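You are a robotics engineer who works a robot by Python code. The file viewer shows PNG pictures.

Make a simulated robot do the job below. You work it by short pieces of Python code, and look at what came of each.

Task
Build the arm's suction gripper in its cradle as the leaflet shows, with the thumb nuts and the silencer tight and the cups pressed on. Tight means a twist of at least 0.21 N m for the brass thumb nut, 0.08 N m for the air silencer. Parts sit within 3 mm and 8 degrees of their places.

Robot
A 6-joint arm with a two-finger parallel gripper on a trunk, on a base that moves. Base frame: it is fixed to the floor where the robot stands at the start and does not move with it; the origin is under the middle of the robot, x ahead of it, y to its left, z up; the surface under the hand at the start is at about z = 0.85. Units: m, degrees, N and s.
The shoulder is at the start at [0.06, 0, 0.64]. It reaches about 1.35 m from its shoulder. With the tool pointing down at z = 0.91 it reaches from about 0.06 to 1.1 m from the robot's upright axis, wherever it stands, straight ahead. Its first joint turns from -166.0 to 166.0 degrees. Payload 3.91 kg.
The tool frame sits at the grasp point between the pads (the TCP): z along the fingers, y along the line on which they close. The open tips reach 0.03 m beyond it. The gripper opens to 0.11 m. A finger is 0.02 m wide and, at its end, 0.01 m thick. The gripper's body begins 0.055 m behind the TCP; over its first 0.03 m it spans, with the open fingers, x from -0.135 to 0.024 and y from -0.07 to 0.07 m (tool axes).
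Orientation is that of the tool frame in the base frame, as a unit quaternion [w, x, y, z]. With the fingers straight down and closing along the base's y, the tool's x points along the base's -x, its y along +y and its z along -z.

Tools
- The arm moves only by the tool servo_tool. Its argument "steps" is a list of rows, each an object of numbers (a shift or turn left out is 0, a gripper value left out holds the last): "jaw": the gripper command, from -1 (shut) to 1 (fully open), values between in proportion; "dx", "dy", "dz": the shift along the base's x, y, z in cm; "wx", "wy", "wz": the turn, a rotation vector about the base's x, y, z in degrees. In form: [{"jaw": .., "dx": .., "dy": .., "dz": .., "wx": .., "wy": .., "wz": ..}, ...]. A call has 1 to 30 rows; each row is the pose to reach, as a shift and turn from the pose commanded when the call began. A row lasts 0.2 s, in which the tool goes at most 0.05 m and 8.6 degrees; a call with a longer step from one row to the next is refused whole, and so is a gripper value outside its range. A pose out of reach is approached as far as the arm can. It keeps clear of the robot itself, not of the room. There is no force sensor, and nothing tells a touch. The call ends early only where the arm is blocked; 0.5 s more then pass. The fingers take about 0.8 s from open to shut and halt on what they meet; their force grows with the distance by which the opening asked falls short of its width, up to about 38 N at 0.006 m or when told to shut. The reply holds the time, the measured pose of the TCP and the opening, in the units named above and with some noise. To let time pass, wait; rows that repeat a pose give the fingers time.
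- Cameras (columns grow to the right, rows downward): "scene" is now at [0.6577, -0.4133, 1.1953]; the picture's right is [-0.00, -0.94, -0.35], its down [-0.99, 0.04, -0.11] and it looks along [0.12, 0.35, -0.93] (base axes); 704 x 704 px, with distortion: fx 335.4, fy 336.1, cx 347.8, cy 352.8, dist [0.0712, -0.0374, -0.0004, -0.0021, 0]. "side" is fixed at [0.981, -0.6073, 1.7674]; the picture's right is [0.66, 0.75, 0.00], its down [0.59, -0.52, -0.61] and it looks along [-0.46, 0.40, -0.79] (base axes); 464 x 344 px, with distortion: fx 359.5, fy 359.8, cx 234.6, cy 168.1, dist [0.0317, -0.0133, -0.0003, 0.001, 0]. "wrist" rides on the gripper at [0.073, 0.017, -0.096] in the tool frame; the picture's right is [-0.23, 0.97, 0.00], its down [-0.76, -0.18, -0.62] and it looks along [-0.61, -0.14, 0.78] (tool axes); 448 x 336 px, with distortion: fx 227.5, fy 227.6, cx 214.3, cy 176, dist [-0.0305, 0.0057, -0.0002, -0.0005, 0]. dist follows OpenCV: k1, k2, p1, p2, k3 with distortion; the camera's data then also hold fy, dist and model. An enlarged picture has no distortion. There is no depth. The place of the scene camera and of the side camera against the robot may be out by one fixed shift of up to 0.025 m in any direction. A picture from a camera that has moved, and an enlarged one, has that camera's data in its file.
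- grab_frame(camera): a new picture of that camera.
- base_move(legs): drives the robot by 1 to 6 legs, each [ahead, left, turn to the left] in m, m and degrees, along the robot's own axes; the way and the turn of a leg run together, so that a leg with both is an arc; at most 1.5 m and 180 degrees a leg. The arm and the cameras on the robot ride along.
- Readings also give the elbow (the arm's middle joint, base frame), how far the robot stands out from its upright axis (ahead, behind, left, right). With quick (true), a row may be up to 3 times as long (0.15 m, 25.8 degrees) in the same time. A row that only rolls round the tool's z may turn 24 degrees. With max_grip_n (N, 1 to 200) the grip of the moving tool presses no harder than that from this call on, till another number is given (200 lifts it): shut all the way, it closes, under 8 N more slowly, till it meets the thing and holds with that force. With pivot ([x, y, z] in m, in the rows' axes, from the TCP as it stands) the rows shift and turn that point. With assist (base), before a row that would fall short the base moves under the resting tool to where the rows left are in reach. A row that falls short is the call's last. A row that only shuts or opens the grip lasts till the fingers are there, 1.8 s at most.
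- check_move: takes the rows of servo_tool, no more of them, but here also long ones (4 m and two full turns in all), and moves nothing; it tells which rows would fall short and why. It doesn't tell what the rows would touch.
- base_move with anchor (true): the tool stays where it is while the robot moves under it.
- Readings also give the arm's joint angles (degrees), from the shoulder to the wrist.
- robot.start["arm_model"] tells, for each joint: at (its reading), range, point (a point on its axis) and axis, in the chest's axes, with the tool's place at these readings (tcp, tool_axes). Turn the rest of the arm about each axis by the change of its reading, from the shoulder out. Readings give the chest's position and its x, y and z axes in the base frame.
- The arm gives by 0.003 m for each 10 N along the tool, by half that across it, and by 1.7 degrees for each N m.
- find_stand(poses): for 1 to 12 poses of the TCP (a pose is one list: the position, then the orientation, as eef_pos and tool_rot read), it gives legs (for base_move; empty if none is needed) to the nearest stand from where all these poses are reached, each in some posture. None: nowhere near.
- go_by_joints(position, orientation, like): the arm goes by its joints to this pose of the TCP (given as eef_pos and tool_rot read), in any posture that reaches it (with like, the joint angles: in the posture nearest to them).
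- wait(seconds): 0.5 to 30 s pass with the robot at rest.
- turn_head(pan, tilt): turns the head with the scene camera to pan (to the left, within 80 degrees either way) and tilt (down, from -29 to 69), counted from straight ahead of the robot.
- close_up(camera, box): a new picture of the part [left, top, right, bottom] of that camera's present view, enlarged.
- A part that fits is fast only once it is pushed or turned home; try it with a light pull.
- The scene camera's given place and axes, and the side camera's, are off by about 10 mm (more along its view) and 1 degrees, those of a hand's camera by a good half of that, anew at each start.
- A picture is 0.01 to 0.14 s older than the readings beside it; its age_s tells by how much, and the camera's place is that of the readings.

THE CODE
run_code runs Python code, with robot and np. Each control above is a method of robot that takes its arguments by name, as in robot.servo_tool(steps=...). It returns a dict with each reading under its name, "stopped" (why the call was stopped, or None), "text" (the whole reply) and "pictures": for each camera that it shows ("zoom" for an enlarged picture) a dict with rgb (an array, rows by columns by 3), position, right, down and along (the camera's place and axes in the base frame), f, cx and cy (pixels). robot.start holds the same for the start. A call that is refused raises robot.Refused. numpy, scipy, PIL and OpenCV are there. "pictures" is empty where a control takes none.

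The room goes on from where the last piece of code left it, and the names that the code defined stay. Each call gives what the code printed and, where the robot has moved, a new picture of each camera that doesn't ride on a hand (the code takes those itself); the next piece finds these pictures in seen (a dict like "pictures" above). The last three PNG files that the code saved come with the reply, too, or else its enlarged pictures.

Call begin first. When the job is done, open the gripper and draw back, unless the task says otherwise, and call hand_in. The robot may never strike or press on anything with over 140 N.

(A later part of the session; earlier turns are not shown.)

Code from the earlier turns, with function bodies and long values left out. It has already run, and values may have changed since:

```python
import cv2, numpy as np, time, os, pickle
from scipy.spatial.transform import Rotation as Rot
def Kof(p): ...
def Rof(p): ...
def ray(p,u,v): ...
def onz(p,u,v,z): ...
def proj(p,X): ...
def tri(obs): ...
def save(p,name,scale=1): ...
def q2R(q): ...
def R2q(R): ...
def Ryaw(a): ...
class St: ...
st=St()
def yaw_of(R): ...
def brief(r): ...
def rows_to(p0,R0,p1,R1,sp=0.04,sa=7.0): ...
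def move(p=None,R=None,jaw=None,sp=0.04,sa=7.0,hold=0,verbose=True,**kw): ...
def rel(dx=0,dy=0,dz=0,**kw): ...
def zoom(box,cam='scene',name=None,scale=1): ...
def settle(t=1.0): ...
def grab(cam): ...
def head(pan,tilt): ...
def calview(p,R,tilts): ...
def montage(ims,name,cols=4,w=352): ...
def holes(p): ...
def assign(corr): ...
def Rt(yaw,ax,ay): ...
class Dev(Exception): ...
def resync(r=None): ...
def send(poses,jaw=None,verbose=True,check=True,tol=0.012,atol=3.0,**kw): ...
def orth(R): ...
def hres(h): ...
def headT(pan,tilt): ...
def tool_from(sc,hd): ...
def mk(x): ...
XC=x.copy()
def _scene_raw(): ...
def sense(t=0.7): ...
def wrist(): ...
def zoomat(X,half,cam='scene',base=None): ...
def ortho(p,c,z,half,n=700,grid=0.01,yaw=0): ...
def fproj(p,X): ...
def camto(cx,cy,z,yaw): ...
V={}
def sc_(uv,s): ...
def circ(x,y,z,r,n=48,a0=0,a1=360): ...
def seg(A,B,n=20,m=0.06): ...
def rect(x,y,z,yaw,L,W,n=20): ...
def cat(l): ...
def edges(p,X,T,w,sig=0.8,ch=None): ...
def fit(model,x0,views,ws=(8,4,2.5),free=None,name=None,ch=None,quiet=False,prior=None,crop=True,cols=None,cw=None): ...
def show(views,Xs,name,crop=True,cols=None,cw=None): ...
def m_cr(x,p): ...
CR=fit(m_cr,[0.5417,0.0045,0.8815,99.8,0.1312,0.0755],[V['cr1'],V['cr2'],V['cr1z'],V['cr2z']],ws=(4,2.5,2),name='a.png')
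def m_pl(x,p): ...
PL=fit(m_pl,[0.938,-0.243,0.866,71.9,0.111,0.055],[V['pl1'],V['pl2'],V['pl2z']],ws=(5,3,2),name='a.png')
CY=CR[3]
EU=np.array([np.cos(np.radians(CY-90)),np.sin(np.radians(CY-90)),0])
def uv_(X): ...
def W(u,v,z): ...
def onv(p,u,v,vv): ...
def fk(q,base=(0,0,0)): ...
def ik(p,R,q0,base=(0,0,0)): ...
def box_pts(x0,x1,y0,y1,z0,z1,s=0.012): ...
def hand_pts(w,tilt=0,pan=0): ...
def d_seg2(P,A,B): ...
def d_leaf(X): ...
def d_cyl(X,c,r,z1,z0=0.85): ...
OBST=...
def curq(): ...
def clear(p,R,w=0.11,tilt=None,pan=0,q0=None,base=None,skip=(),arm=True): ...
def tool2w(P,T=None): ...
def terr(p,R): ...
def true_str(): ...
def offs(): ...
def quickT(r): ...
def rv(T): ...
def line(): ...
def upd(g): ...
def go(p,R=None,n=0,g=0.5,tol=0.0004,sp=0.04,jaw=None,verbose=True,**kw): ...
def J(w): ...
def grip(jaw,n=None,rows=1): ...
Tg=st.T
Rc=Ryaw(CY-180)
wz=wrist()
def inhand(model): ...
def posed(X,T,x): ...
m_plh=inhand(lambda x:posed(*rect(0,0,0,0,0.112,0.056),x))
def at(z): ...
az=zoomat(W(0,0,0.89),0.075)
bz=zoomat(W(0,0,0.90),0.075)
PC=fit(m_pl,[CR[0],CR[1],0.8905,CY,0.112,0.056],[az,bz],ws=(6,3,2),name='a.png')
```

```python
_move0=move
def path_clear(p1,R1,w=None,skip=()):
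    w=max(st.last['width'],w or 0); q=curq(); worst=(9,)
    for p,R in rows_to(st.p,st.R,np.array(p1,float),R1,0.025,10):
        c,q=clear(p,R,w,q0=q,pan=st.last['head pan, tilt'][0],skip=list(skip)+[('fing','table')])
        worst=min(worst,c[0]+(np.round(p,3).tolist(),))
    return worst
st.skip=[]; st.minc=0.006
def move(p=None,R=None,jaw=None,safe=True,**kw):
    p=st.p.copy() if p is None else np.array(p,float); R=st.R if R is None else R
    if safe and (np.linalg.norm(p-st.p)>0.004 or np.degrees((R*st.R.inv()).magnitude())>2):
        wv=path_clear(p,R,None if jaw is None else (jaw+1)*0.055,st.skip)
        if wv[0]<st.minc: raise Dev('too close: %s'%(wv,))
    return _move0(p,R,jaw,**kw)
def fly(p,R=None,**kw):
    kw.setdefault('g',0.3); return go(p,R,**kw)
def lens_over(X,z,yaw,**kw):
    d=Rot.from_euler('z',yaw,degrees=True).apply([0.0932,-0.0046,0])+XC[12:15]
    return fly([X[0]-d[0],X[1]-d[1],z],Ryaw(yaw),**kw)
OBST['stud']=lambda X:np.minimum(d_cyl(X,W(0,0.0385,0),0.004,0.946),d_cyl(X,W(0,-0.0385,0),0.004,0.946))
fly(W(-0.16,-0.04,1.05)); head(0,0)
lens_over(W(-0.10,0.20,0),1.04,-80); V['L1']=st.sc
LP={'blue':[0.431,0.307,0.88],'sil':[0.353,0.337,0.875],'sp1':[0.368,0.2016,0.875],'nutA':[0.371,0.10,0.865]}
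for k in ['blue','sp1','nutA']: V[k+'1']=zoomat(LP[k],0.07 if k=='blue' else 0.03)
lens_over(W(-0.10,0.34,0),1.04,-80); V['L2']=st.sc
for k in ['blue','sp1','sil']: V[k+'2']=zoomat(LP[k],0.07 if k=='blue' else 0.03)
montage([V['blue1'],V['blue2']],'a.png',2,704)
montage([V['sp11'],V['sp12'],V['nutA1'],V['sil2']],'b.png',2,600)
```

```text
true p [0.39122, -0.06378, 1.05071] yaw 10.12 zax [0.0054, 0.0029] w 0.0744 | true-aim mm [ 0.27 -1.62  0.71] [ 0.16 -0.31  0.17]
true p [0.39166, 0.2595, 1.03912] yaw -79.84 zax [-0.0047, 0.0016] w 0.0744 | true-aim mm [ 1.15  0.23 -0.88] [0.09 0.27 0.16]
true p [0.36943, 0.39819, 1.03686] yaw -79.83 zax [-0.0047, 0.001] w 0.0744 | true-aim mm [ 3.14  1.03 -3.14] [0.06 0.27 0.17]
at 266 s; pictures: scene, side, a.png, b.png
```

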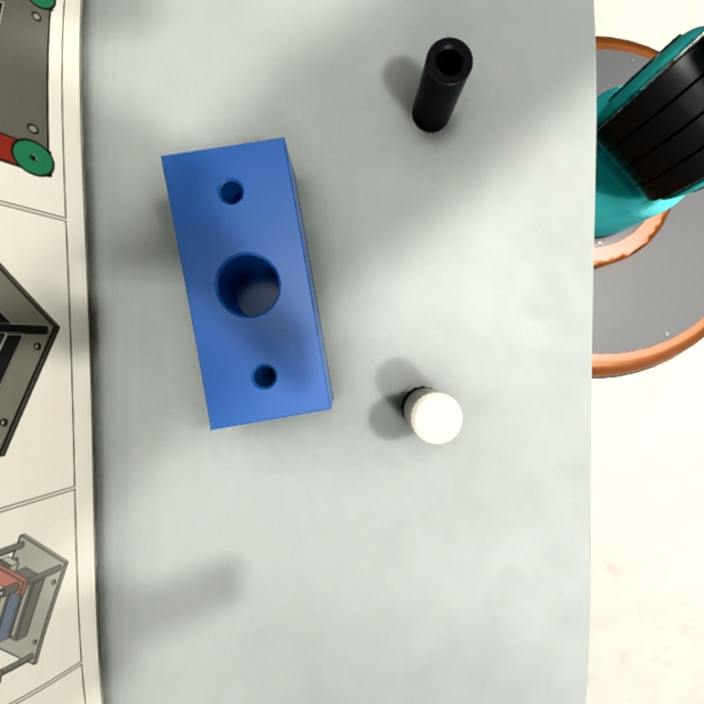

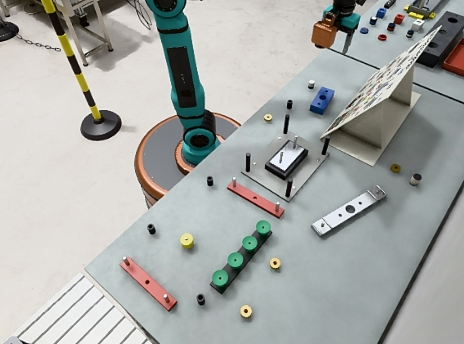

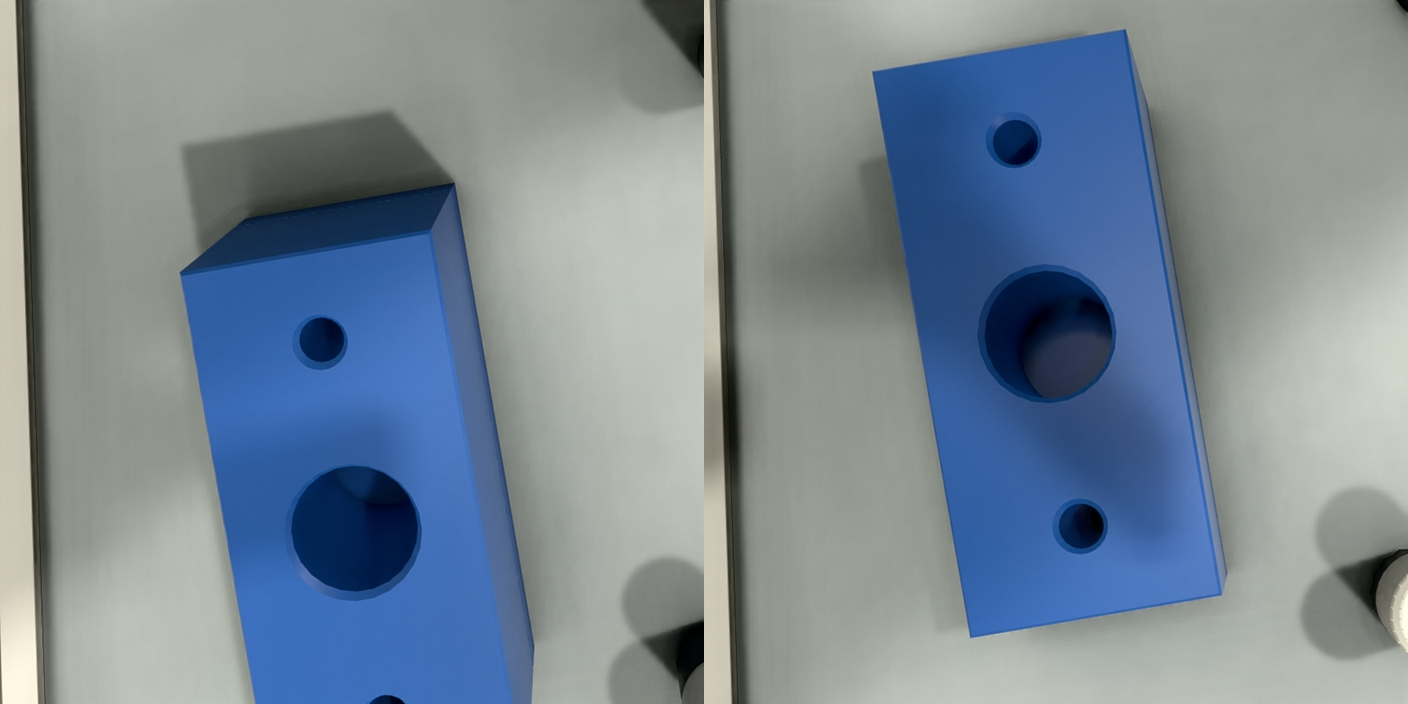

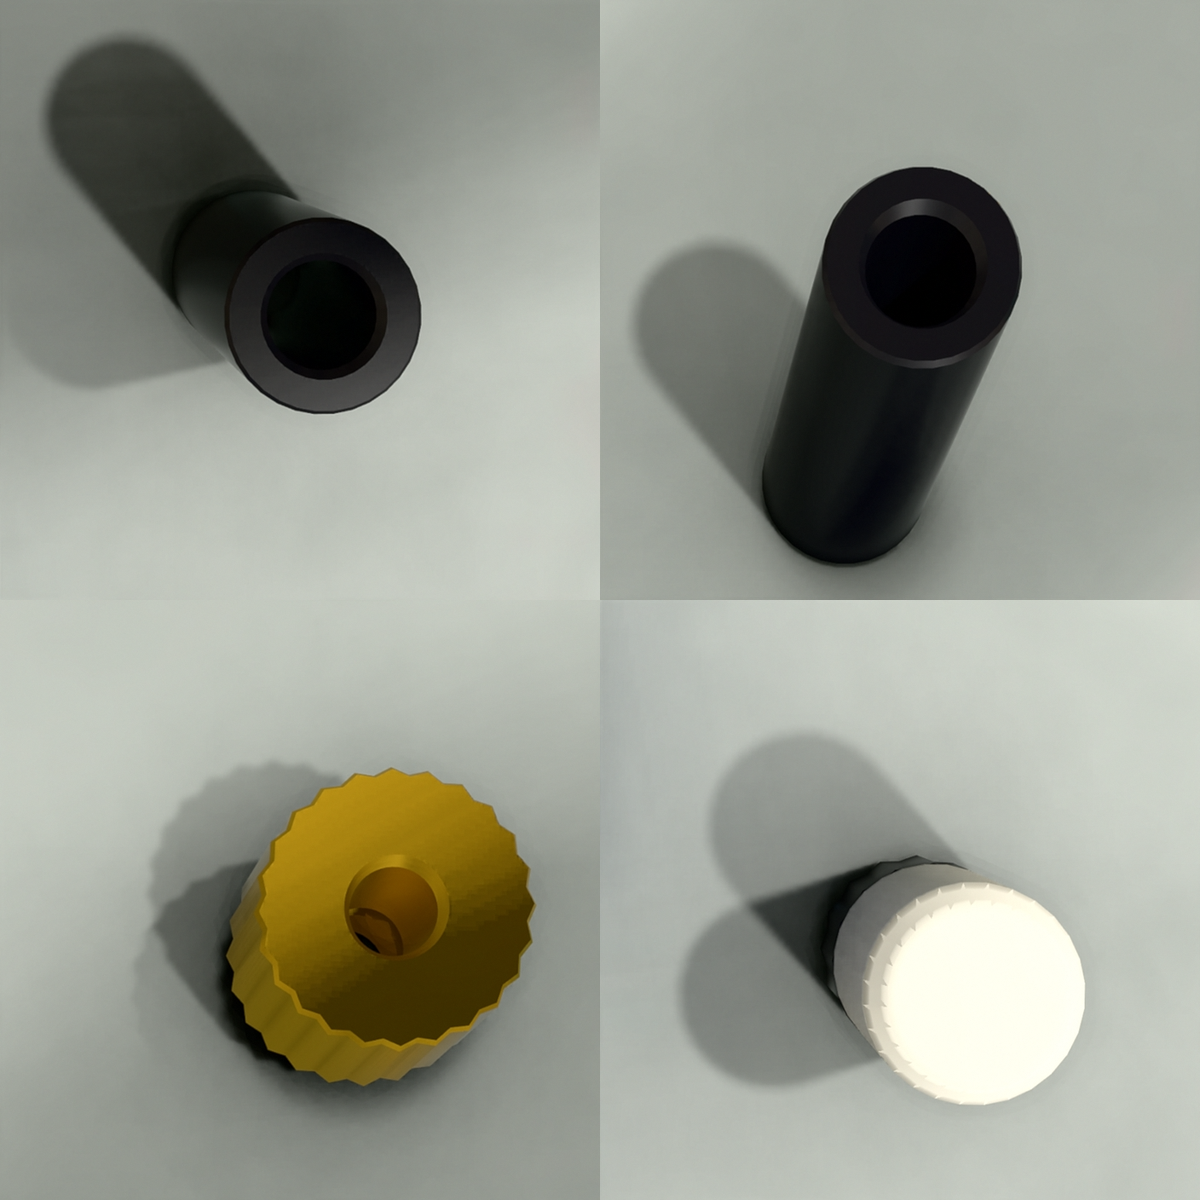

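```python
X1,e=tri([(V['blue1'],320,342),(V['blue2'],1014-704,140)]); print(X1,e)
X0,e=tri([(V['blue1'],353,532),(V['blue2'],1047-704,333)]); print(X0,e)
print('bottom corner',onz(V['blue1'],454,183,0.851),tri([(V['blue1'],430,234),(V['blue2'],1124-704,30)]))
def m_blue(x,p):
    d=np.array([np.cos(np.radians(x[3])),np.sin(np.radians(x[3]))])
    return cat([rect(x[0],x[1],x[2]-0.0003,x[3],x[4],x[5]),circ(x[0],x[1],x[2],x[6]),circ(*(x[:2]+d*x[8]),x[2],x[7],24),circ(*(x[:2]-d*x[8]),x[2],x[7],24)])
yw=np.degrees(np.arctan2(*(X0-X1)[1::-1]))
BL=fit(m_blue,[*X0,yw,0.112,0.050,0.0135,0.0054,0.038],[V['blue1'],V['blue2']],ws=(6,3,2),name='a.png')
s_=704/600
X,e=tri([(V['sp11'],324*s_,316*s_),(V['sp12'],(924-600)*s_,264*s_)]); print('spacer',X,e)
def m_c(x,p): return circ(*x[:4])
SP1=fit(m_c,[*X,0.0085],[V['sp11'],V['sp12']],ws=(10,5,3),name='b.png')
```

```text
[0.4447 0.2685 0.8798] [array([ 0., -0.]), array([-0., -0.])]
[0.4318 0.3042 0.8799] [array([-0.1,  0. ]), array([0.1, 0. ])]
bottom corner [0.4274 0.2431 0.851 ] (array([0.4274, 0.2438, 0.88  ]), [array([-0.5,  0. ]), array([0.5, 0.1])])
fit [0.4318, 0.30427, 0.87994, 109.91807, 0.11154, 0.04985, 0.0134, 0.00539, 0.03802] n 301 med px 0.24 inl 0.88
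spacer [0.367  0.202  0.8799] [array([0., 0.]), array([-0.,  0.])]
fit [0.36707, 0.20211, 0.88017, 0.00918] n 76 med px 0.74 inl 0.57
at 266 s; pictures: a.png, b.png
```

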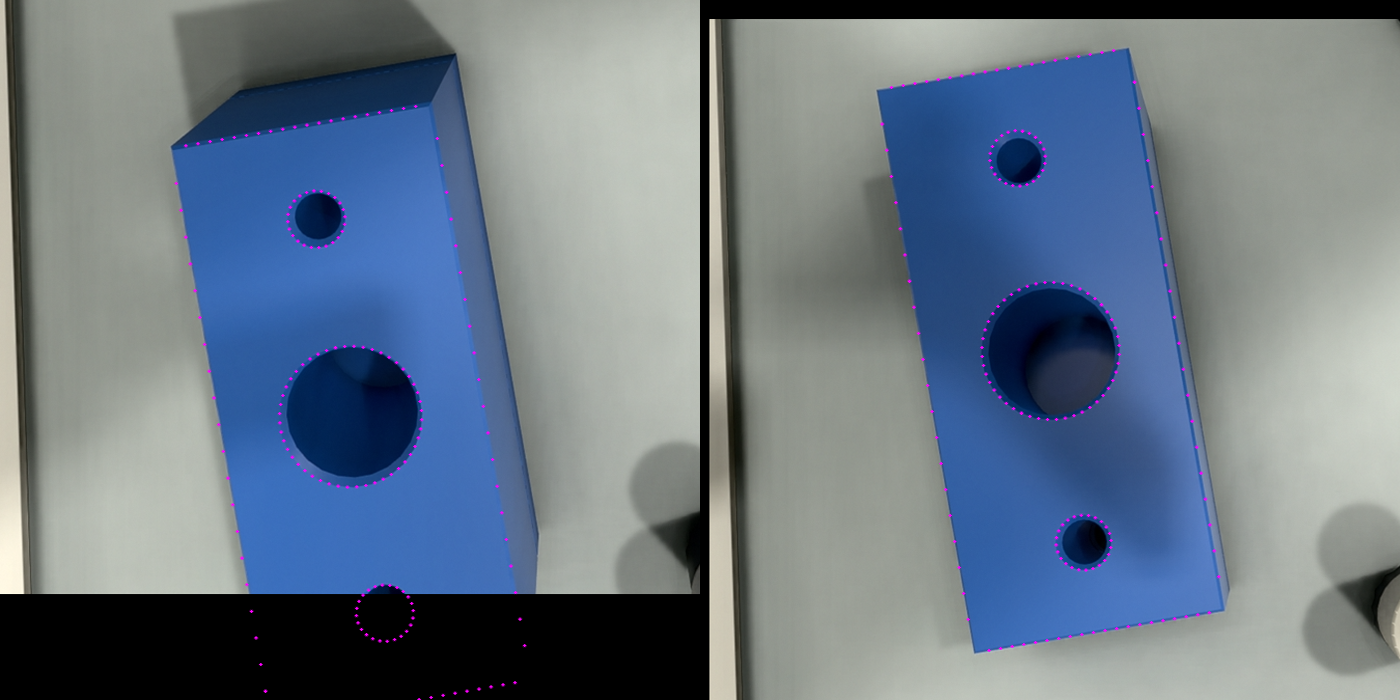

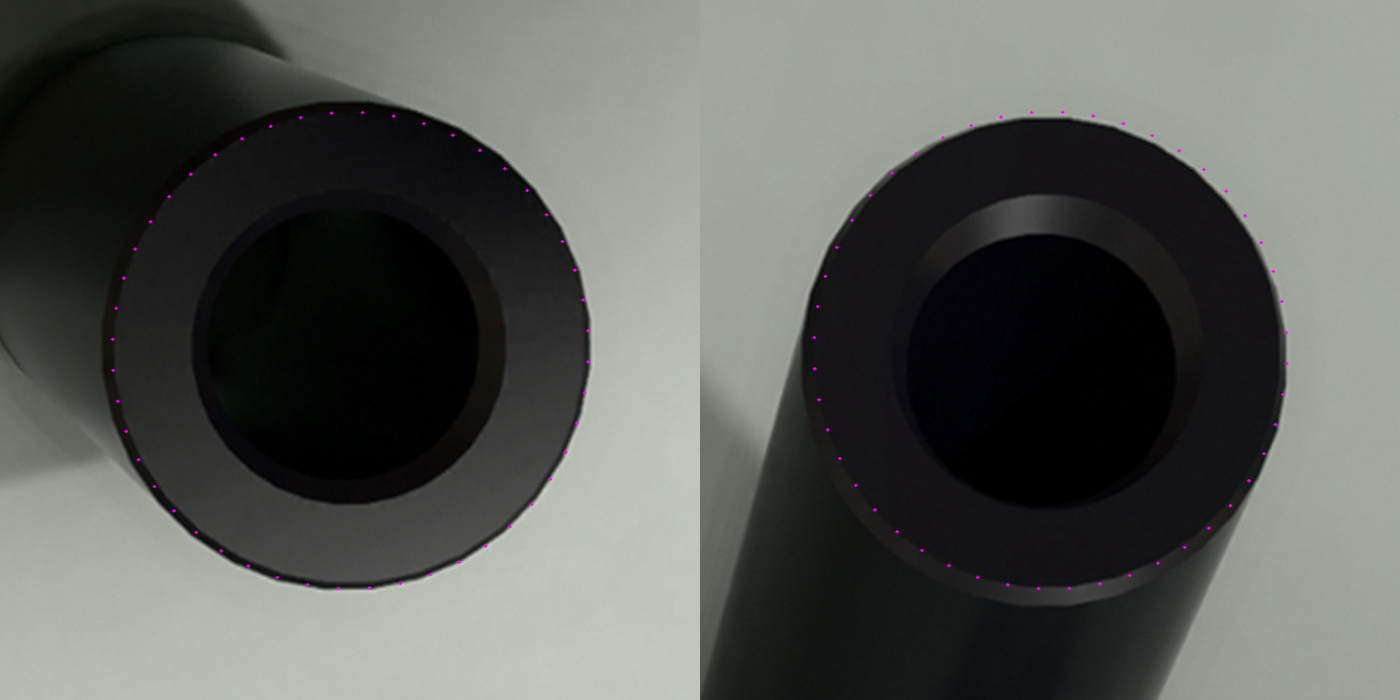

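```python
TZ=0.850
dv=np.array([np.cos(np.radians(PC[3])),np.sin(np.radians(PC[3])),0])
S1=np.array([PC[0],PC[1],0.945])+dv*0.038; S2=np.array([PC[0],PC[1],0.945])-dv*0.038
print(S1,S2, onz(bz,*sc_((676,392),1.3),0.945), onz(V['pl2z'],*sc_((519,41),1.4),0.919),onz(V['pl2z'],*sc_((434,633),1.4),0.919))
OBST['sil']=lambda X:d_cyl(X,[0.353,0.337],0.011,0.88)
OBST['sp1']=lambda X:d_cyl(X,[0.367,0.202],0.01,0.88)
Rb=Ryaw(BL[3]-180)
fly([BL[0],BL[1],0.98],Rb,jaw=J(0.072)); head(0,20)
go([BL[0],BL[1],0.94],sp=0.02); go([BL[0],BL[1],0.915],sp=0.01); go([BL[0],BL[1],0.895],sp=0.01)
grip(-1); Tg=st.T
print('blue in tool at grip',Tg[1].T@(BL[:3]-Tg[0]))
go([BL[0],BL[1],0.915],sp=0.008); fly([BL[0]-0.02,BL[1],1.03])
wz=wrist()
m_bh=inhand(lambda x:posed(*m_blue(np.array([0,0,0,0,*BL[4:]]),None),x))
hb=fit(m_bh,[0,0,0.015,0,0,0],[wz,st.sc],ws=(5,3,2),name='a.png')
```

```text
[0.5356 0.0424 0.945 ] [ 0.5484 -0.0325  0.945 ] [ 0.5485 -0.0326  0.945 ] [ 0.9274 -0.2798  0.919 ] [ 0.9511 -0.2068  0.919 ]
true p [0.43397, 0.30342, 0.97658] yaw -70.37 zax [-0.005, -0.0025] w 0.0715 | true-aim mm [ 2.17 -0.86 -3.42] [-0.14  0.28 -0.29]
true p [0.43211, 0.30242, 0.93847] yaw -70.37 zax [0.0014, -0.0008] w 0.0715 | true-aim mm [ 0.31 -1.85 -1.53] [-0.05 -0.08 -0.28]
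true p [0.43128, 0.30403, 0.91615] yaw -69.87 zax [0.0008, -0.0013] w 0.0715 | true-aim mm [-0.52 -0.24  1.15] [-0.07 -0.05  0.21]
true p [0.42988, 0.30453, 0.89625] yaw -69.87 zax [0.0007, -0.0013] w 0.0715 | true-aim mm [-1.92  0.26  1.25] [-0.07 -0.04  0.21]
grip: true p [0.42998, 0.30453, 0.89673] yaw -69.86 zax [-0.0018, -0.0025] w 0.0500
blue in tool at grip [-0.0008  0.0017  0.0168]
true p [0.43128, 0.30513, 0.91492] yaw -69.87 zax [-0.0028, -0.0032] w 0.0500 | true-aim mm [-0.52  0.86 -0.08] [-0.18  0.16  0.22]
true p [0.41301, 0.30132, 1.03446] yaw -70.37 zax [0.0014, 0.0074] w 0.0500 | true-aim mm [ 1.21 -2.96  4.46] [ 0.42 -0.08 -0.28]
fit [-0.00085, 9e-05, 0.01695, -0.7112, 0.34458, 0.11112] n 161 med px 0.53 inl 0.61
at 279 s; pictures: scene, side, a.png
```

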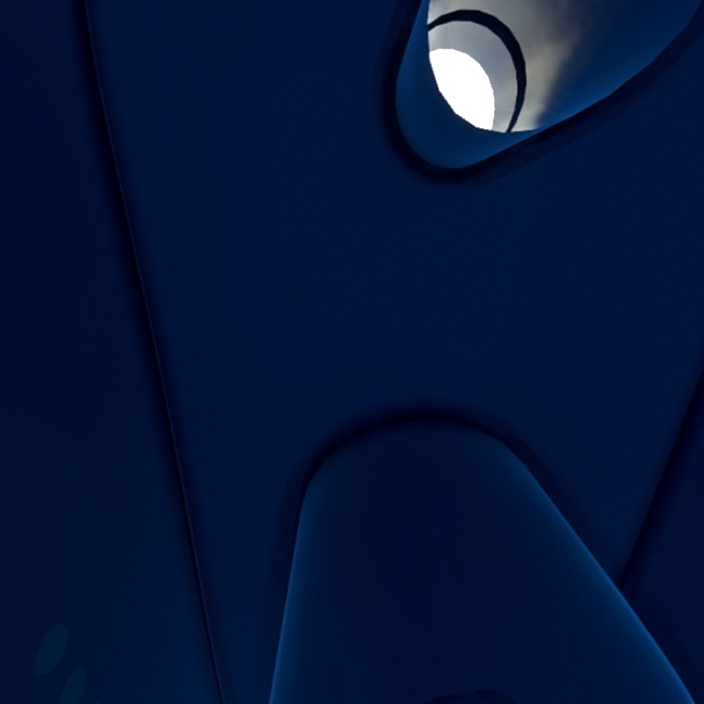

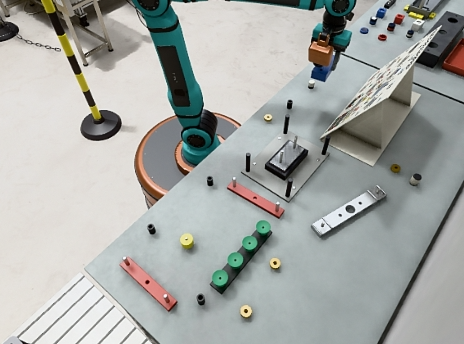

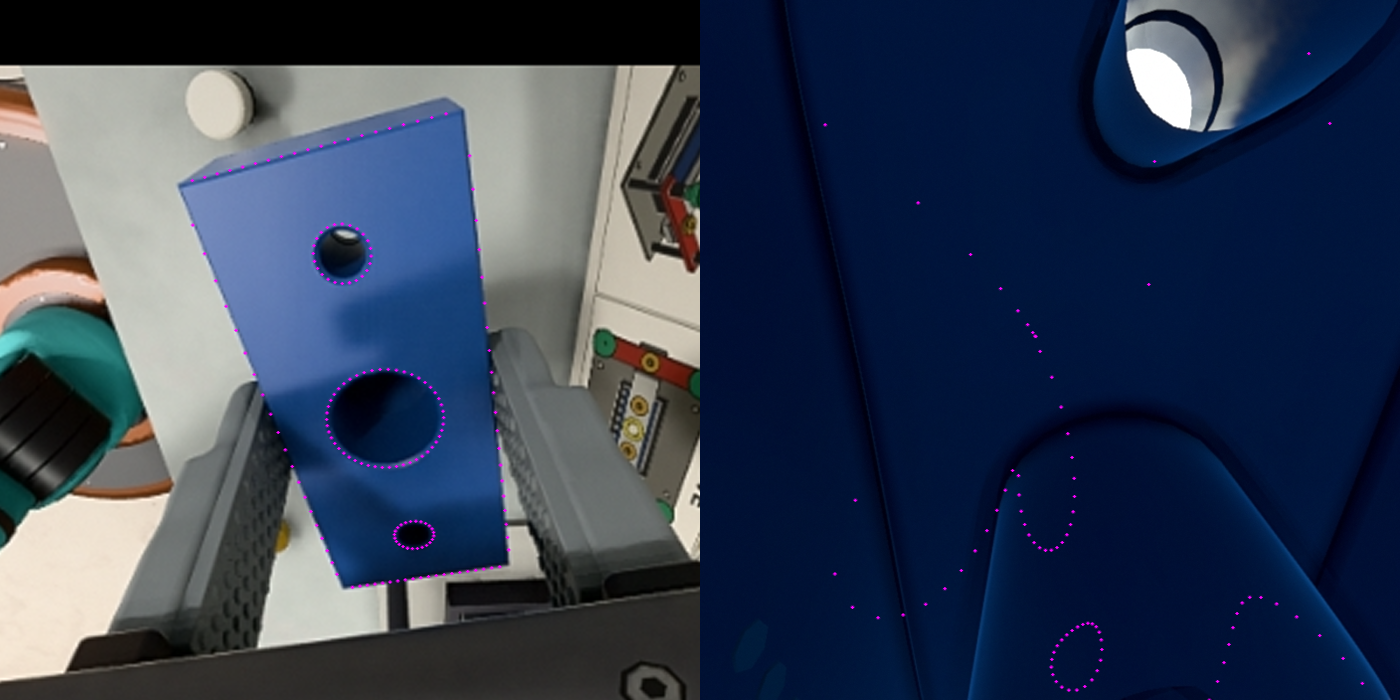

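```python
hb=fit(m_bh,[0,0,0.017,0,0,0],[wz],ws=(4,2.5,2))
LOG=[]
def go(p,R=None,n=0,g=None,tol=0.0004,sp=0.04,jaw=None,verbose=True,**kw):
    p=np.array(p,float); R=st.Rt if R is None else R; st.Rt=R; st.pt=p
    for i in range(n+1):
        dp,dR=st.off; step=p+dp-st.p
        move(p+dp,dR*R,jaw=jaw,sp=sp,verbose=False,**kw); sense(0.6)
        ep,er=terr(p,R)
        gg=g if g is not None else (0.15 if np.linalg.norm(step)>0.03 else 0.4)
        if gg: upd(gg); LOG.append((st.T[0].copy(),st.p-st.T[0],step,np.array(st.last['chest axes'][2]),sp))
        if np.linalg.norm(ep)<tol and np.degrees(er.magnitude())<0.35: break
    if verbose: print(true_str(),'| true-aim mm',np.round(-ep*1000,2),np.round(-er.as_rotvec(degrees=True),2))
    return -ep
def fly(p,R=None,**kw): return go(p,R,**kw)
def tcp_for(X,Rtool,h): return np.array(X)-Rtool.apply(h)
Rb2=Ryaw(PC[3]-180+hb[5])
head(0,5)
fly(W(-0.10,0.1,1.04),Rb2); fly(W(0,0,1.04))
def at(zbot): return tcp_for([PC[0],PC[1],zbot],Rb2,[hb[0],hb[1],hb[2]+0.030])
for z in (0.972,0.962,0.955,0.951): go(at(z),sp=0.01)
save(wrist(),'b.png',2)
```

```text
fit [-0.00159, 7e-05, 0.01731, -0.33322, 0.53977, 0.13187] n 149 med px 0.14 inl 0.79
true p [0.42405, 0.08825, 1.03923] yaw -80.37 zax [-0.0051, 0.0034] w 0.0500 | true-aim mm [-1.8   2.14 -0.77] [ 0.2   0.3  -0.22]
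true p [0.53866, 0.00764, 1.04175] yaw -80.32 zax [0.0005, 0.0016] w 0.0500 | true-aim mm [-2.97  2.73  1.75] [ 0.09 -0.03 -0.17]
true p [0.54036, 0.00734, 1.01855] yaw -80.32 zax [0.0005, 0.0016] w 0.0500 | true-aim mm [-1.3   0.8  -0.76] [ 0.09 -0.03 -0.17]
true p [0.54016, 0.00824, 1.00955] yaw -80.32 zax [0.0004, 0.0016] w 0.0500 | true-aim mm [-1.5   1.7   0.25] [ 0.09 -0.03 -0.17]
true p [0.54166, 0.00794, 1.00206] yaw -80.32 zax [0.0005, 0.0017] w 0.0500 | true-aim mm [-0.01  1.4  -0.25] [ 0.09 -0.03 -0.17]
true p [0.54186, 0.00664, 0.99845] yaw -80.32 zax [0.0005, 0.0016] w 0.0500 | true-aim mm [0.19 0.1  0.14] [ 0.09 -0.03 -0.17]
at 290 s; pictures: scene, side, b.png
```

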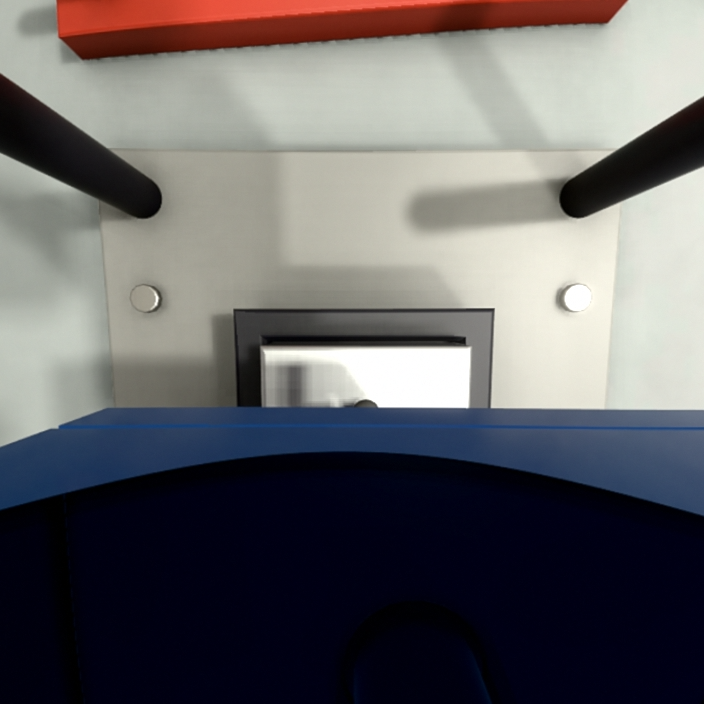

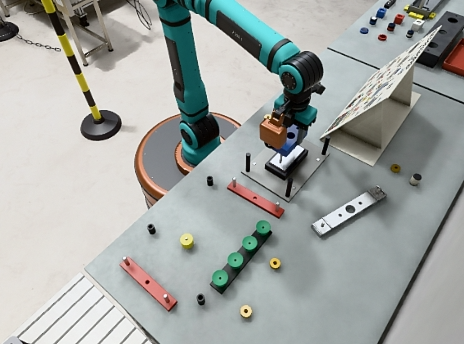

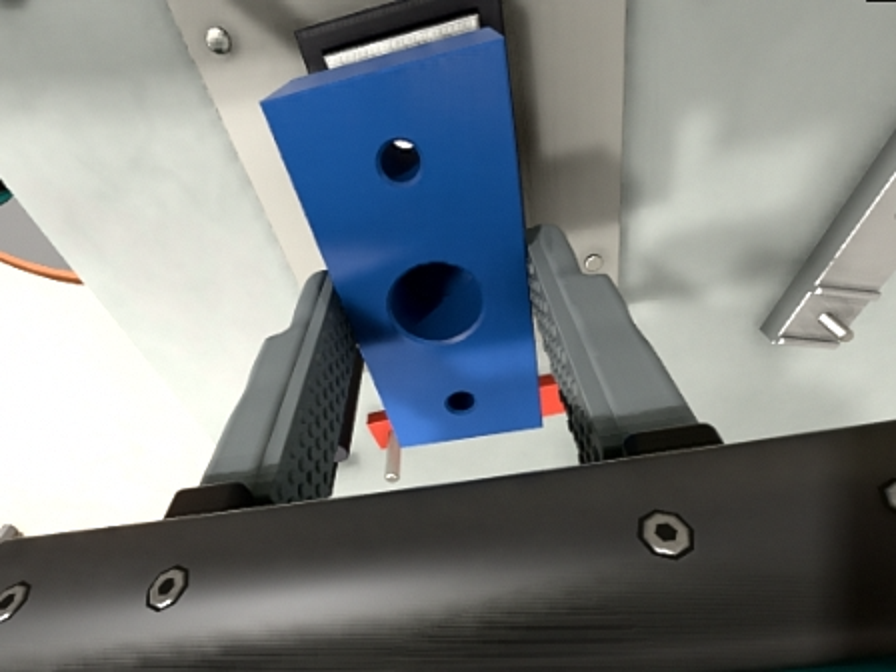

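```python
def descend(f,zs,lim=0.0025,sp=0.004,**kw):
    for z in zs:
        e=go(f(z),g=0,sp=sp,**kw)
        if e[2]>lim: print('resting at aim',z); return False
    return True
def at(zbot): return tcp_for([PC[0],PC[1],zbot],Rb2,[-0.001,0.0,0.017+0.030])
go(at(0.948),n=2,tol=0.0006,sp=0.004)
ok=descend(at,[0.944,0.941,0.937,0.930,0.920,0.910,0.900,0.894,0.891,0.888])
save(wrist(),'b.png',2)
```

```text
true p [0.54191, 0.00649, 0.99528] yaw -79.81 zax [-0.0006, 0.0017] w 0.0500 | true-aim mm [0.07 0.52 0.28] [0.1  0.03 0.33]
true p [0.54287, 0.00562, 0.99151] yaw -79.91 zax [-0.0027, -0.0005] w 0.0500 | true-aim mm [ 1.04 -0.35  0.51] [-0.03  0.16  0.23]
true p [0.54365, 0.00561, 0.98702] yaw -79.90 zax [-0.0025, 0.0028] w 0.0500 | true-aim mm [ 1.82 -0.36 -0.98] [0.16 0.14 0.25]
true p [0.54382, 0.00563, 0.98398] yaw -79.93 zax [-0.003, 0.0012] w 0.0500 | true-aim mm [ 1.98 -0.34 -0.02] [0.07 0.17 0.21]
true p [0.54301, 0.00543, 0.97547] yaw -79.93 zax [-0.003, 0.0022] w 0.0500 | true-aim mm [ 1.17 -0.55 -1.53] [0.12 0.17 0.22]
true p [0.54324, 0.00534, 0.96686] yaw -79.94 zax [-0.0067, -0.0006] w 0.0500 | true-aim mm [ 1.41 -0.64 -0.14] [-0.03  0.38  0.2 ]
true p [0.54274, 0.00534, 0.95693] yaw -79.95 zax [-0.0031, -0.0013] w 0.0500 | true-aim mm [ 0.9  -0.63 -0.07] [-0.08  0.18  0.2 ]
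true p [0.54273, 0.00534, 0.94762] yaw -79.94 zax [-0.0022, -0.0013] w 0.0500 | true-aim mm [ 0.9  -0.63  0.62] [-0.08  0.13  0.2 ]
true p [0.54271, 0.00533, 0.94211] yaw -79.93 zax [-0.0028, -0.0015] w 0.0500 | true-aim mm [ 0.88 -0.64  1.11] [-0.09  0.16  0.21]
true p [0.54283, 0.00534, 0.93939] yaw -79.94 zax [-0.0051, -0.0021] w 0.0500 | true-aim mm [ 1.   -0.63  1.39] [-0.12  0.29  0.2 ]
true p [0.54268, 0.00533, 0.93867] yaw -79.92 zax [-0.0021, -0.0018] w 0.0500 | true-aim mm [ 0.85 -0.64  3.67] [-0.1   0.12  0.23]
resting at aim 0.888
at 305 s; pictures: scene, side, b.png
```

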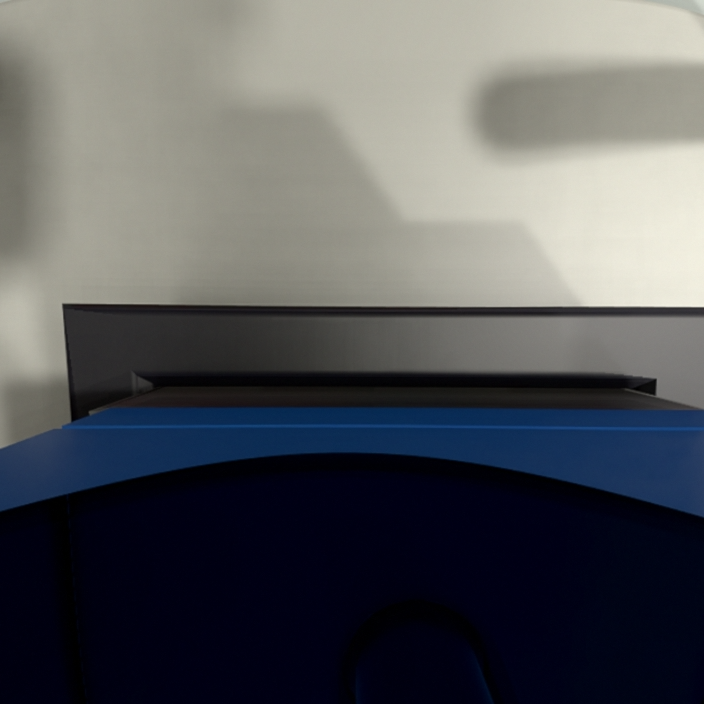

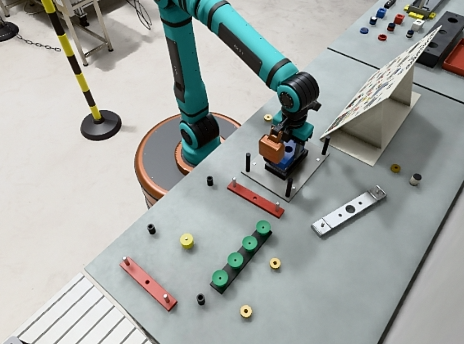

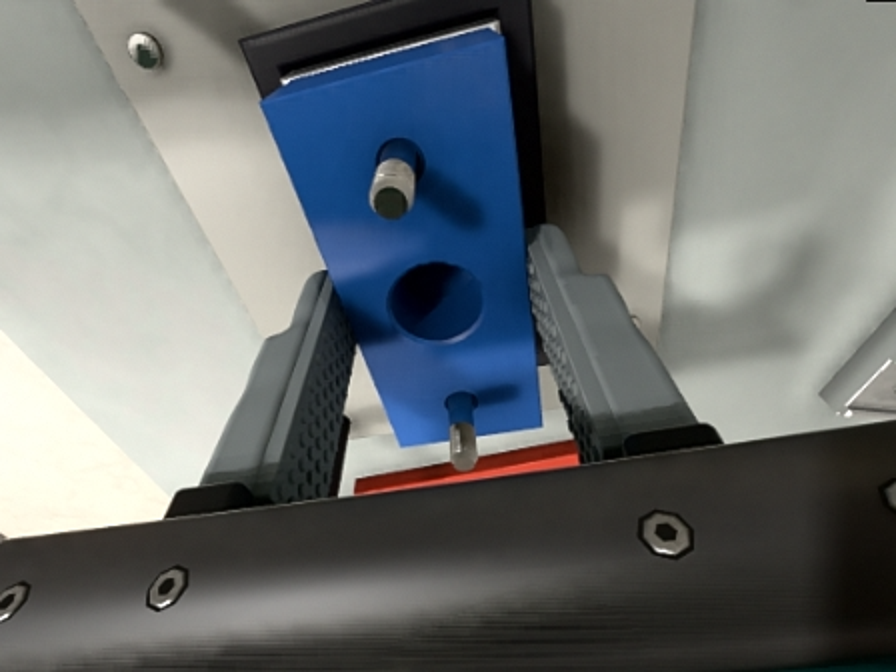

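```python
go(at(0.891),g=0,sp=0.003); grip(J(0.07))
go(at(0.93),sp=0.015,g=0); fly(W(0,0,1.04))
def d_box(X,c,yaw,L,Wd,z1,z0=0.85):
    d=np.array([np.cos(np.radians(yaw)),np.sin(np.radians(yaw))]); Y=X[:,:2]-np.array(c[:2]); a=np.abs(Y@d)-L/2; b=np.abs(Y@np.array([-d[1],d[0]]))-Wd/2
    return np.sqrt(np.maximum(a,0)**2+np.maximum(b,0)**2+np.maximum(0,np.maximum(X[:,2]-z1,z0-X[:,2]))**2)
OBST['beam']=lambda X:np.minimum(d_box(X,[0.7876,0.0116],80.7,0.25,0.04,0.870),np.minimum(d_cyl(X,[0.8045,0.115],0.004,0.887),d_cyl(X,[0.771,-0.092],0.004,0.887)))
FI=np.array([0.852,0.2393,0.882]); NB=np.array([0.7858,0.2383,0.865])
for n,X,zt in [('filter',FI,0.873),('nut',NB,0.8585)]:
  for yw in [100,80,60,-80]:
    for tl in [20,25,30,35]:
        ax=Ryaw(yw).apply([0,1,0]); ax=ax*np.sign(ax@EU)
        R=Rot.from_rotvec(ax*tl,degrees=True)*Ryaw(yw)
        p=np.array([X[0],X[1],zt])-R.apply([0,0,0.024])
        c,q=clear(p,R,0.045,15,q0=np.array([-15,15,85,10,80,-yw+15]),skip=[('fing','table')]); print(n,yw,tl,c[:3],np.round(q))
```

```text
true p [0.54263, 0.00534, 0.93865] yaw -79.94 zax [-0.0021, -0.002] w 0.0500 | true-aim mm [ 0.8  -0.63  0.65] [-0.12  0.12  0.2 ]
grip: true p [0.54263, 0.00514, 0.93865] yaw -79.94 zax [-0.0031, -0.0022] w 0.0697
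true p [0.54274, 0.00674, 0.97775] yaw -79.95 zax [-0.003, -0.0022] w 0.0697 | true-aim mm [0.9  0.77 0.75] [-0.12  0.17  0.2 ]
true p [0.54323, 0.00344, 1.03966] yaw -79.94 zax [-0.0031, -0.0021] w 0.0697 | true-aim mm [ 1.6  -1.47 -0.34] [-0.12  0.18  0.2 ]
filter 100 20 [(0.0091, 'fore', 'leaf'), (0.0417, 'body', 'wall'), (0.0417, 'wrist', 'wall')] [-11.  23.  79.  21.  77. -93.]
filter 100 25 [(0.0233, 'fore', 'leaf'), (0.0417, 'body', 'wall'), (0.0417, 'wrist', 'wall')] [-10.  24.  80.  26.  78. -96.]
filter 100 30 [(0.0376, 'fore', 'leaf'), (0.0417, 'body', 'wall'), (0.0417, 'wrist', 'wall')] [ -9.  24.  81.  31.  78. -98.]
filter 100 35 [(0.0327, 'wcam', 'beam'), (0.0417, 'body', 'wall'), (0.0417, 'wrist', 'wall')] [  -8.   24.   82.   36.   79. -101.]
filter 80 20 [(0.0043, 'fore', 'leaf'), (0.0328, 'head', 'wall'), (0.0463, 'body', 'wall')] [-12.  21.  83.  20.  69. -74.]
filter 80 25 [(0.0184, 'fore', 'leaf'), (0.0359, 'head', 'wall'), (0.0399, 'wcam', 'beam')] [-10.  20.  85.  25.  68. -78.]
filter 80 30 [(0.0295, 'wcam', 'beam'), (0.0322, 'fore', 'leaf'), (0.0392, 'head', 'wall')] [ -9.  20.  87.  31.  66. -82.]
filter 80 35 [(0.0207, 'wcam', 'beam'), (0.0427, 'head', 'wall'), (0.0453, 'fore', 'leaf')] [ -8.  20.  88.  37.  65. -86.]
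filter 60 20 [(-0.0079, 'fore', 'leaf'), (0.0165, 'head', 'wall'), (0.0439, 'wrist', 'leaf')] [-13.  19.  87.  17.  62. -53.]
filter 60 25 [(0.0032, 'fore', 'leaf'), (0.0224, 'head', 'wall'), (0.0376, 'wrist', 'leaf')] [-12.  17.  89.  22.  58. -57.]
filter 60 30 [(0.0149, 'fore', 'leaf'), (0.0286, 'head', 'wall'), (0.0326, 'wcam', 'beam')] [-11.  17.  91.  28.  55. -62.]
filter 60 35 [(0.0246, 'wcam', 'beam'), (0.0263, 'fore', 'leaf'), (0.0332, 'body', 'leaf')] [-10.  16.  94.  34.  52. -67.]
filter -80 20 [(0.009, 'fore', 'leaf'), (0.0181, 'head', 'beam'), (0.0417, 'body', 'wall')] [-11.  23.  79.  21.  77.  87.]
filter -80 25 [(0.0127, 'head', 'beam'), (0.0232, 'fore', 'leaf'), (0.0325, 'head', 'table')] [-10.  24.  80.  26.  78.  84.]
filter -80 30 [(0.0019, 'head', 'beam'), (0.0209, 'head', 'table'), (0.0375, 'fore', 'leaf')] [-9. 24. 81. 31. 78. 82.]
filter -80 35 [(0.0, 'head', 'beam'), (0.0094, 'head', 'table'), (0.0416, 'wrist', 'wall')] [-8. 24. 82. 36. 79. 79.]
nut 100 20 [(-0.0024, 'fore', 'leaf'), (0.0138, 'body', 'leaf'), (0.0218, 'fing', 'leaf')] [-12.  17.  90.  21.  73. -94.]
nut 100 25 [(0.0137, 'body', 'leaf'), (0.0137, 'fore', 'leaf'), (0.0211, 'fing', 'leaf')] [-11.  17.  91.  26.  73. -97.]
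nut 100 30 [(0.0137, 'body', 'leaf'), (0.0201, 'wcam', 'beam'), (0.0204, 'fing', 'leaf')] [ -10.   18.   91.   31.   74. -100.]
nut 100 35 [(0.0122, 'wcam', 'beam'), (0.0139, 'body', 'leaf'), (0.0198, 'fing', 'leaf')] [  -8.   18.   92.   36.   75. -103.]
nut 80 20 [(-0.0073, 'fore', 'leaf'), (0.0, 'body', 'leaf'), (0.0056, 'wrist', 'leaf')] [-13.  15.  93.  20.  65. -75.]
nut 80 25 [(0.0, 'body', 'leaf'), (0.008, 'fore', 'leaf'), (0.01, 'wrist', 'leaf')] [-11.  14.  95.  26.  64. -79.]
nut 80 30 [(0.0, 'body', 'leaf'), (0.0175, 'fing', 'leaf'), (0.0177, 'wrist', 'leaf')] [-10.  14.  96.  32.  62. -83.]
nut 80 35 [(0.0, 'body', 'leaf'), (0.0168, 'fing', 'leaf'), (0.0212, 'wcam', 'beam')] [ -9.  14.  98.  38.  62. -88.]
nut 60 20 [(-0.0216, 'wrist', 'leaf'), (-0.0209, 'fore', 'leaf'), (0.0, 'body', 'leaf')] [-14.  13.  96.  17.  58. -53.]
nut 60 25 [(-0.0224, 'wrist', 'leaf'), (-0.0086, 'fore', 'leaf'), (0.0, 'body', 'leaf')] [-13.  12.  98.  22.  54. -58.]
nut 60 30 [(-0.017, 'wrist', 'leaf'), (0.0, 'body', 'leaf'), (0.0028, 'wcam', 'leaf')] [-12.  11. 101.  29.  51. -63.]
nut 60 35 [(-0.0073, 'wrist', 'leaf'), (0.0, 'body', 'leaf'), (0.0075, 'wcam', 'leaf')] [-11.  10. 103.  35.  49. -69.]
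nut -80 20 [(-0.0025, 'fore', 'leaf'), (0.0006, 'head', 'beam'), (0.0138, 'body', 'leaf')] [-12.  17.  90.  21.  73.  86.]
nut -80 25 [(0.0, 'head', 'beam'), (0.0136, 'fore', 'leaf'), (0.0137, 'body', 'leaf')] [-11.  17.  91.  26.  73.  83.]
nut -80 30 [(0.0, 'head', 'beam'), (0.0064, 'head', 'table'), (0.0137, 'body', 'leaf')] [-10.  18.  91.  31.  74.  80.]
nut -80 35 [(0.0, 'head', 'beam'), (0.0, 'head', 'table'), (0.0139, 'body', 'leaf')] [-8. 18. 92. 36. 75. 77.]
at 310 s; pictures: scene, side
```

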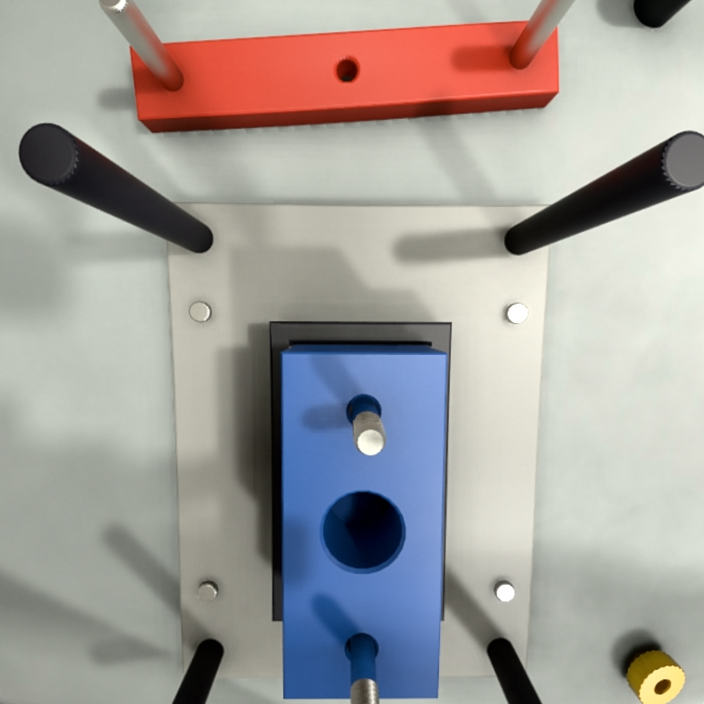

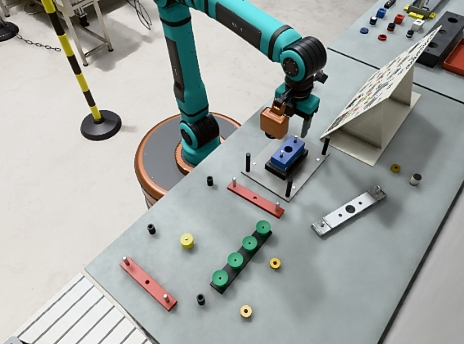

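```python
V['blueC1']=zoomat([PC[0],PC[1],0.921],0.06)
OBST['blue']=lambda X:d_box(X,PC,PC[3],0.112,0.056,0.922)
OBST['cups']=lambda X:d_box(X,[0.689,-0.314],100,0.235,0.046,0.90)
def turn_to(yaw,p=None,**kw):
    """turn the upright hand the way that joint 7 allows"""
    y0=-(st.last['joint angles'][6]+st.last['joint angles'][0]); 
    n=int(np.ceil(abs(yaw-y0)/100))
    for k in range(1,n): move(None,st.off[1]*Ryaw(y0+(yaw-y0)*k/n),verbose=False)
    return fly(st.pt if p is None else p,Ryaw(yaw),**kw)
fly([0.62,-0.25,1.06]); turn_to(100); head(0,27)
Rf=Rot.from_rotvec(EU*30,degrees=True)*Ryaw(CY)
def fat(X,back): return np.array(X)-Rf.apply([0,0,0.024+back])
Gf=np.array([FI[0],FI[1],0.873])
fly(W(0.30,-0.12,1.0),Rf,jaw=J(0.05))
print(path_clear(fat(Gf,0.08),Rf))
fly(fat(Gf,0.08))
a=zoomat(FI,0.03); b=zoomat(FI-[0,0,0.015],0.035,'wrist')
V['fi3']=st.sc;V['fi3z']=a;V['fi3w']=b
montage([a,b],'a.png',2,704)
```

```text
true p [0.62124, -0.25106, 1.05984] yaw -79.95 zax [-0.0031, -0.0012] w 0.0697 | true-aim mm [ 1.24 -1.06 -0.16] [-0.07  0.18  0.2 ]
true p [0.62115, -0.25039, 1.06008] yaw 99.92 zax [0.0007, 0.0118] w 0.0697 | true-aim mm [ 1.15 -0.39  0.08] [ 0.67 -0.04 -0.08]
true p [0.85662, -0.06175, 1.00081] yaw 99.96 zax [-0.085, 0.4942] w 0.0497 | true-aim mm [-1.24 -0.34  0.81] [ 0.11 -0.07 -0.05]
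(0.0418, 'body', 'wall', [0.861, 0.188, 0.963])
true p [0.86162, 0.18462, 0.96226] yaw 99.95 zax [-0.085, 0.4931] w 0.0497 | true-aim mm [ 0.63 -3.47 -0.81] [ 0.04 -0.07 -0.05]
at 327 s; pictures: scene, side, a.png
```

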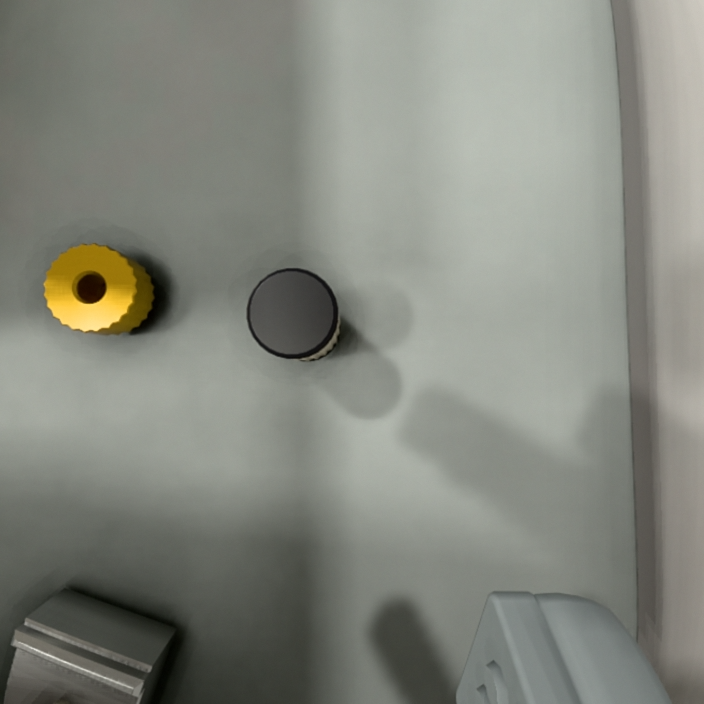

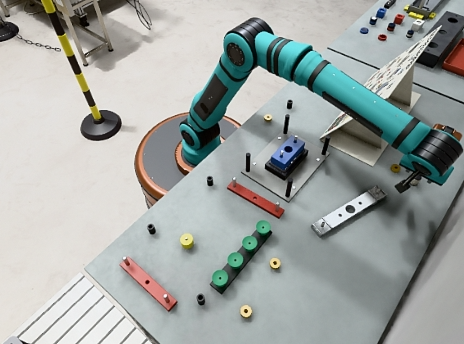

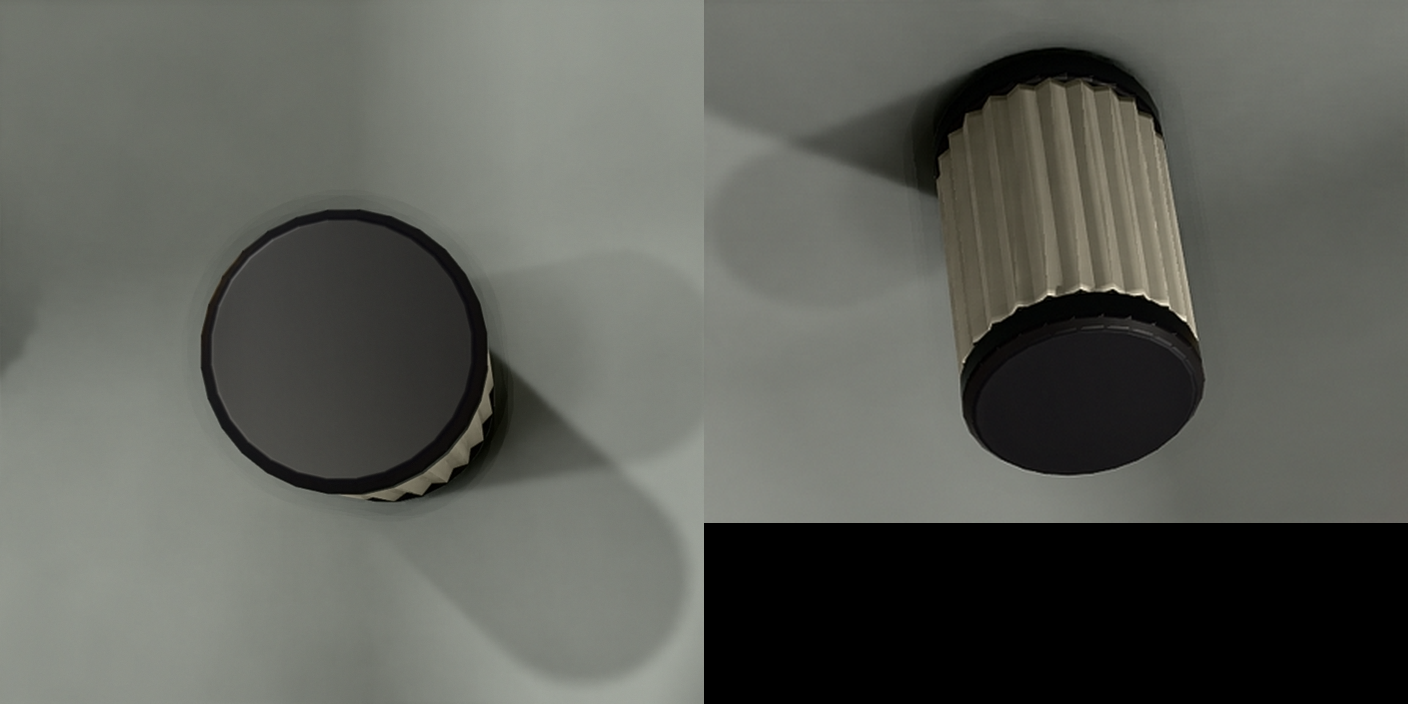

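```python
def cylsil(c,r,z0,z1,p,n=12):
    """the two silhouette lines of an upright cylinder"""
    d=np.array(c[:2])-p['position'][:2]; D=np.linalg.norm(d); a0=np.arctan2(-d[1],-d[0]); b=np.arccos(min(0.99,r/D))
    return cat([seg([c[0]+r*np.cos(a0+s*b),c[1]+r*np.sin(a0+s*b),z0],[c[0]+r*np.cos(a0+s*b),c[1]+r*np.sin(a0+s*b),z1],n,0) for s in(1,-1)])
F1=fit(m_c,[FI[0],FI[1],0.881,0.0118],[a,b],ws=(12,6,3),name='a.png')
V['nb3z']=zoomat(NB,0.025); V['nb3w']=zoomat(NB,0.03,'wrist')
Gf=np.array([F1[0],F1[1],0.868])
for bk in (0.05,0.03,0.012): go(fat(Gf,bk),sp=0.01)
go(fat(Gf,0),sp=0.006,n=1,tol=0.0007)
grip(-1,12); Tg=st.T; hf=Tg[1].T@(np.array([F1[0],F1[1],0.85])-Tg[0]); print(hf)
save(wrist(),'b.png',2)
```

```text
fit [0.85165, 0.2393, 0.88133, 0.01215] n 78 med px 0.42 inl 0.72
true p [0.85802, 0.20171, 0.93236] yaw 99.95 zax [-0.0849, 0.493] w 0.0497 | true-aim mm [-0.03 -1.15  0.28] [ 0.03 -0.07 -0.05]
true p [0.85622, 0.21301, 0.91427] yaw 99.95 zax [-0.0849, 0.4929] w 0.0497 | true-aim mm [-0.1  0.3 -0.5] [ 0.03 -0.07 -0.05]
true p [0.85582, 0.22271, 0.89857] yaw 99.95 zax [-0.0849, 0.4929] w 0.0497 | true-aim mm [ 1.06  1.14 -0.61] [ 0.03 -0.07 -0.05]
true p [0.85381, 0.22721, 0.88857] yaw 99.94 zax [-0.0849, 0.4928] w 0.0497 | true-aim mm [ 0.09 -0.28 -0.21] [ 0.02 -0.07 -0.06]
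grip: true p [0.85404, 0.22748, 0.88909] yaw 99.84 zax [-0.088, 0.4919] w 0.0229
[0.0091 0.0002 0.0399]
at 337 s; pictures: scene, side, a.png, b.png
```

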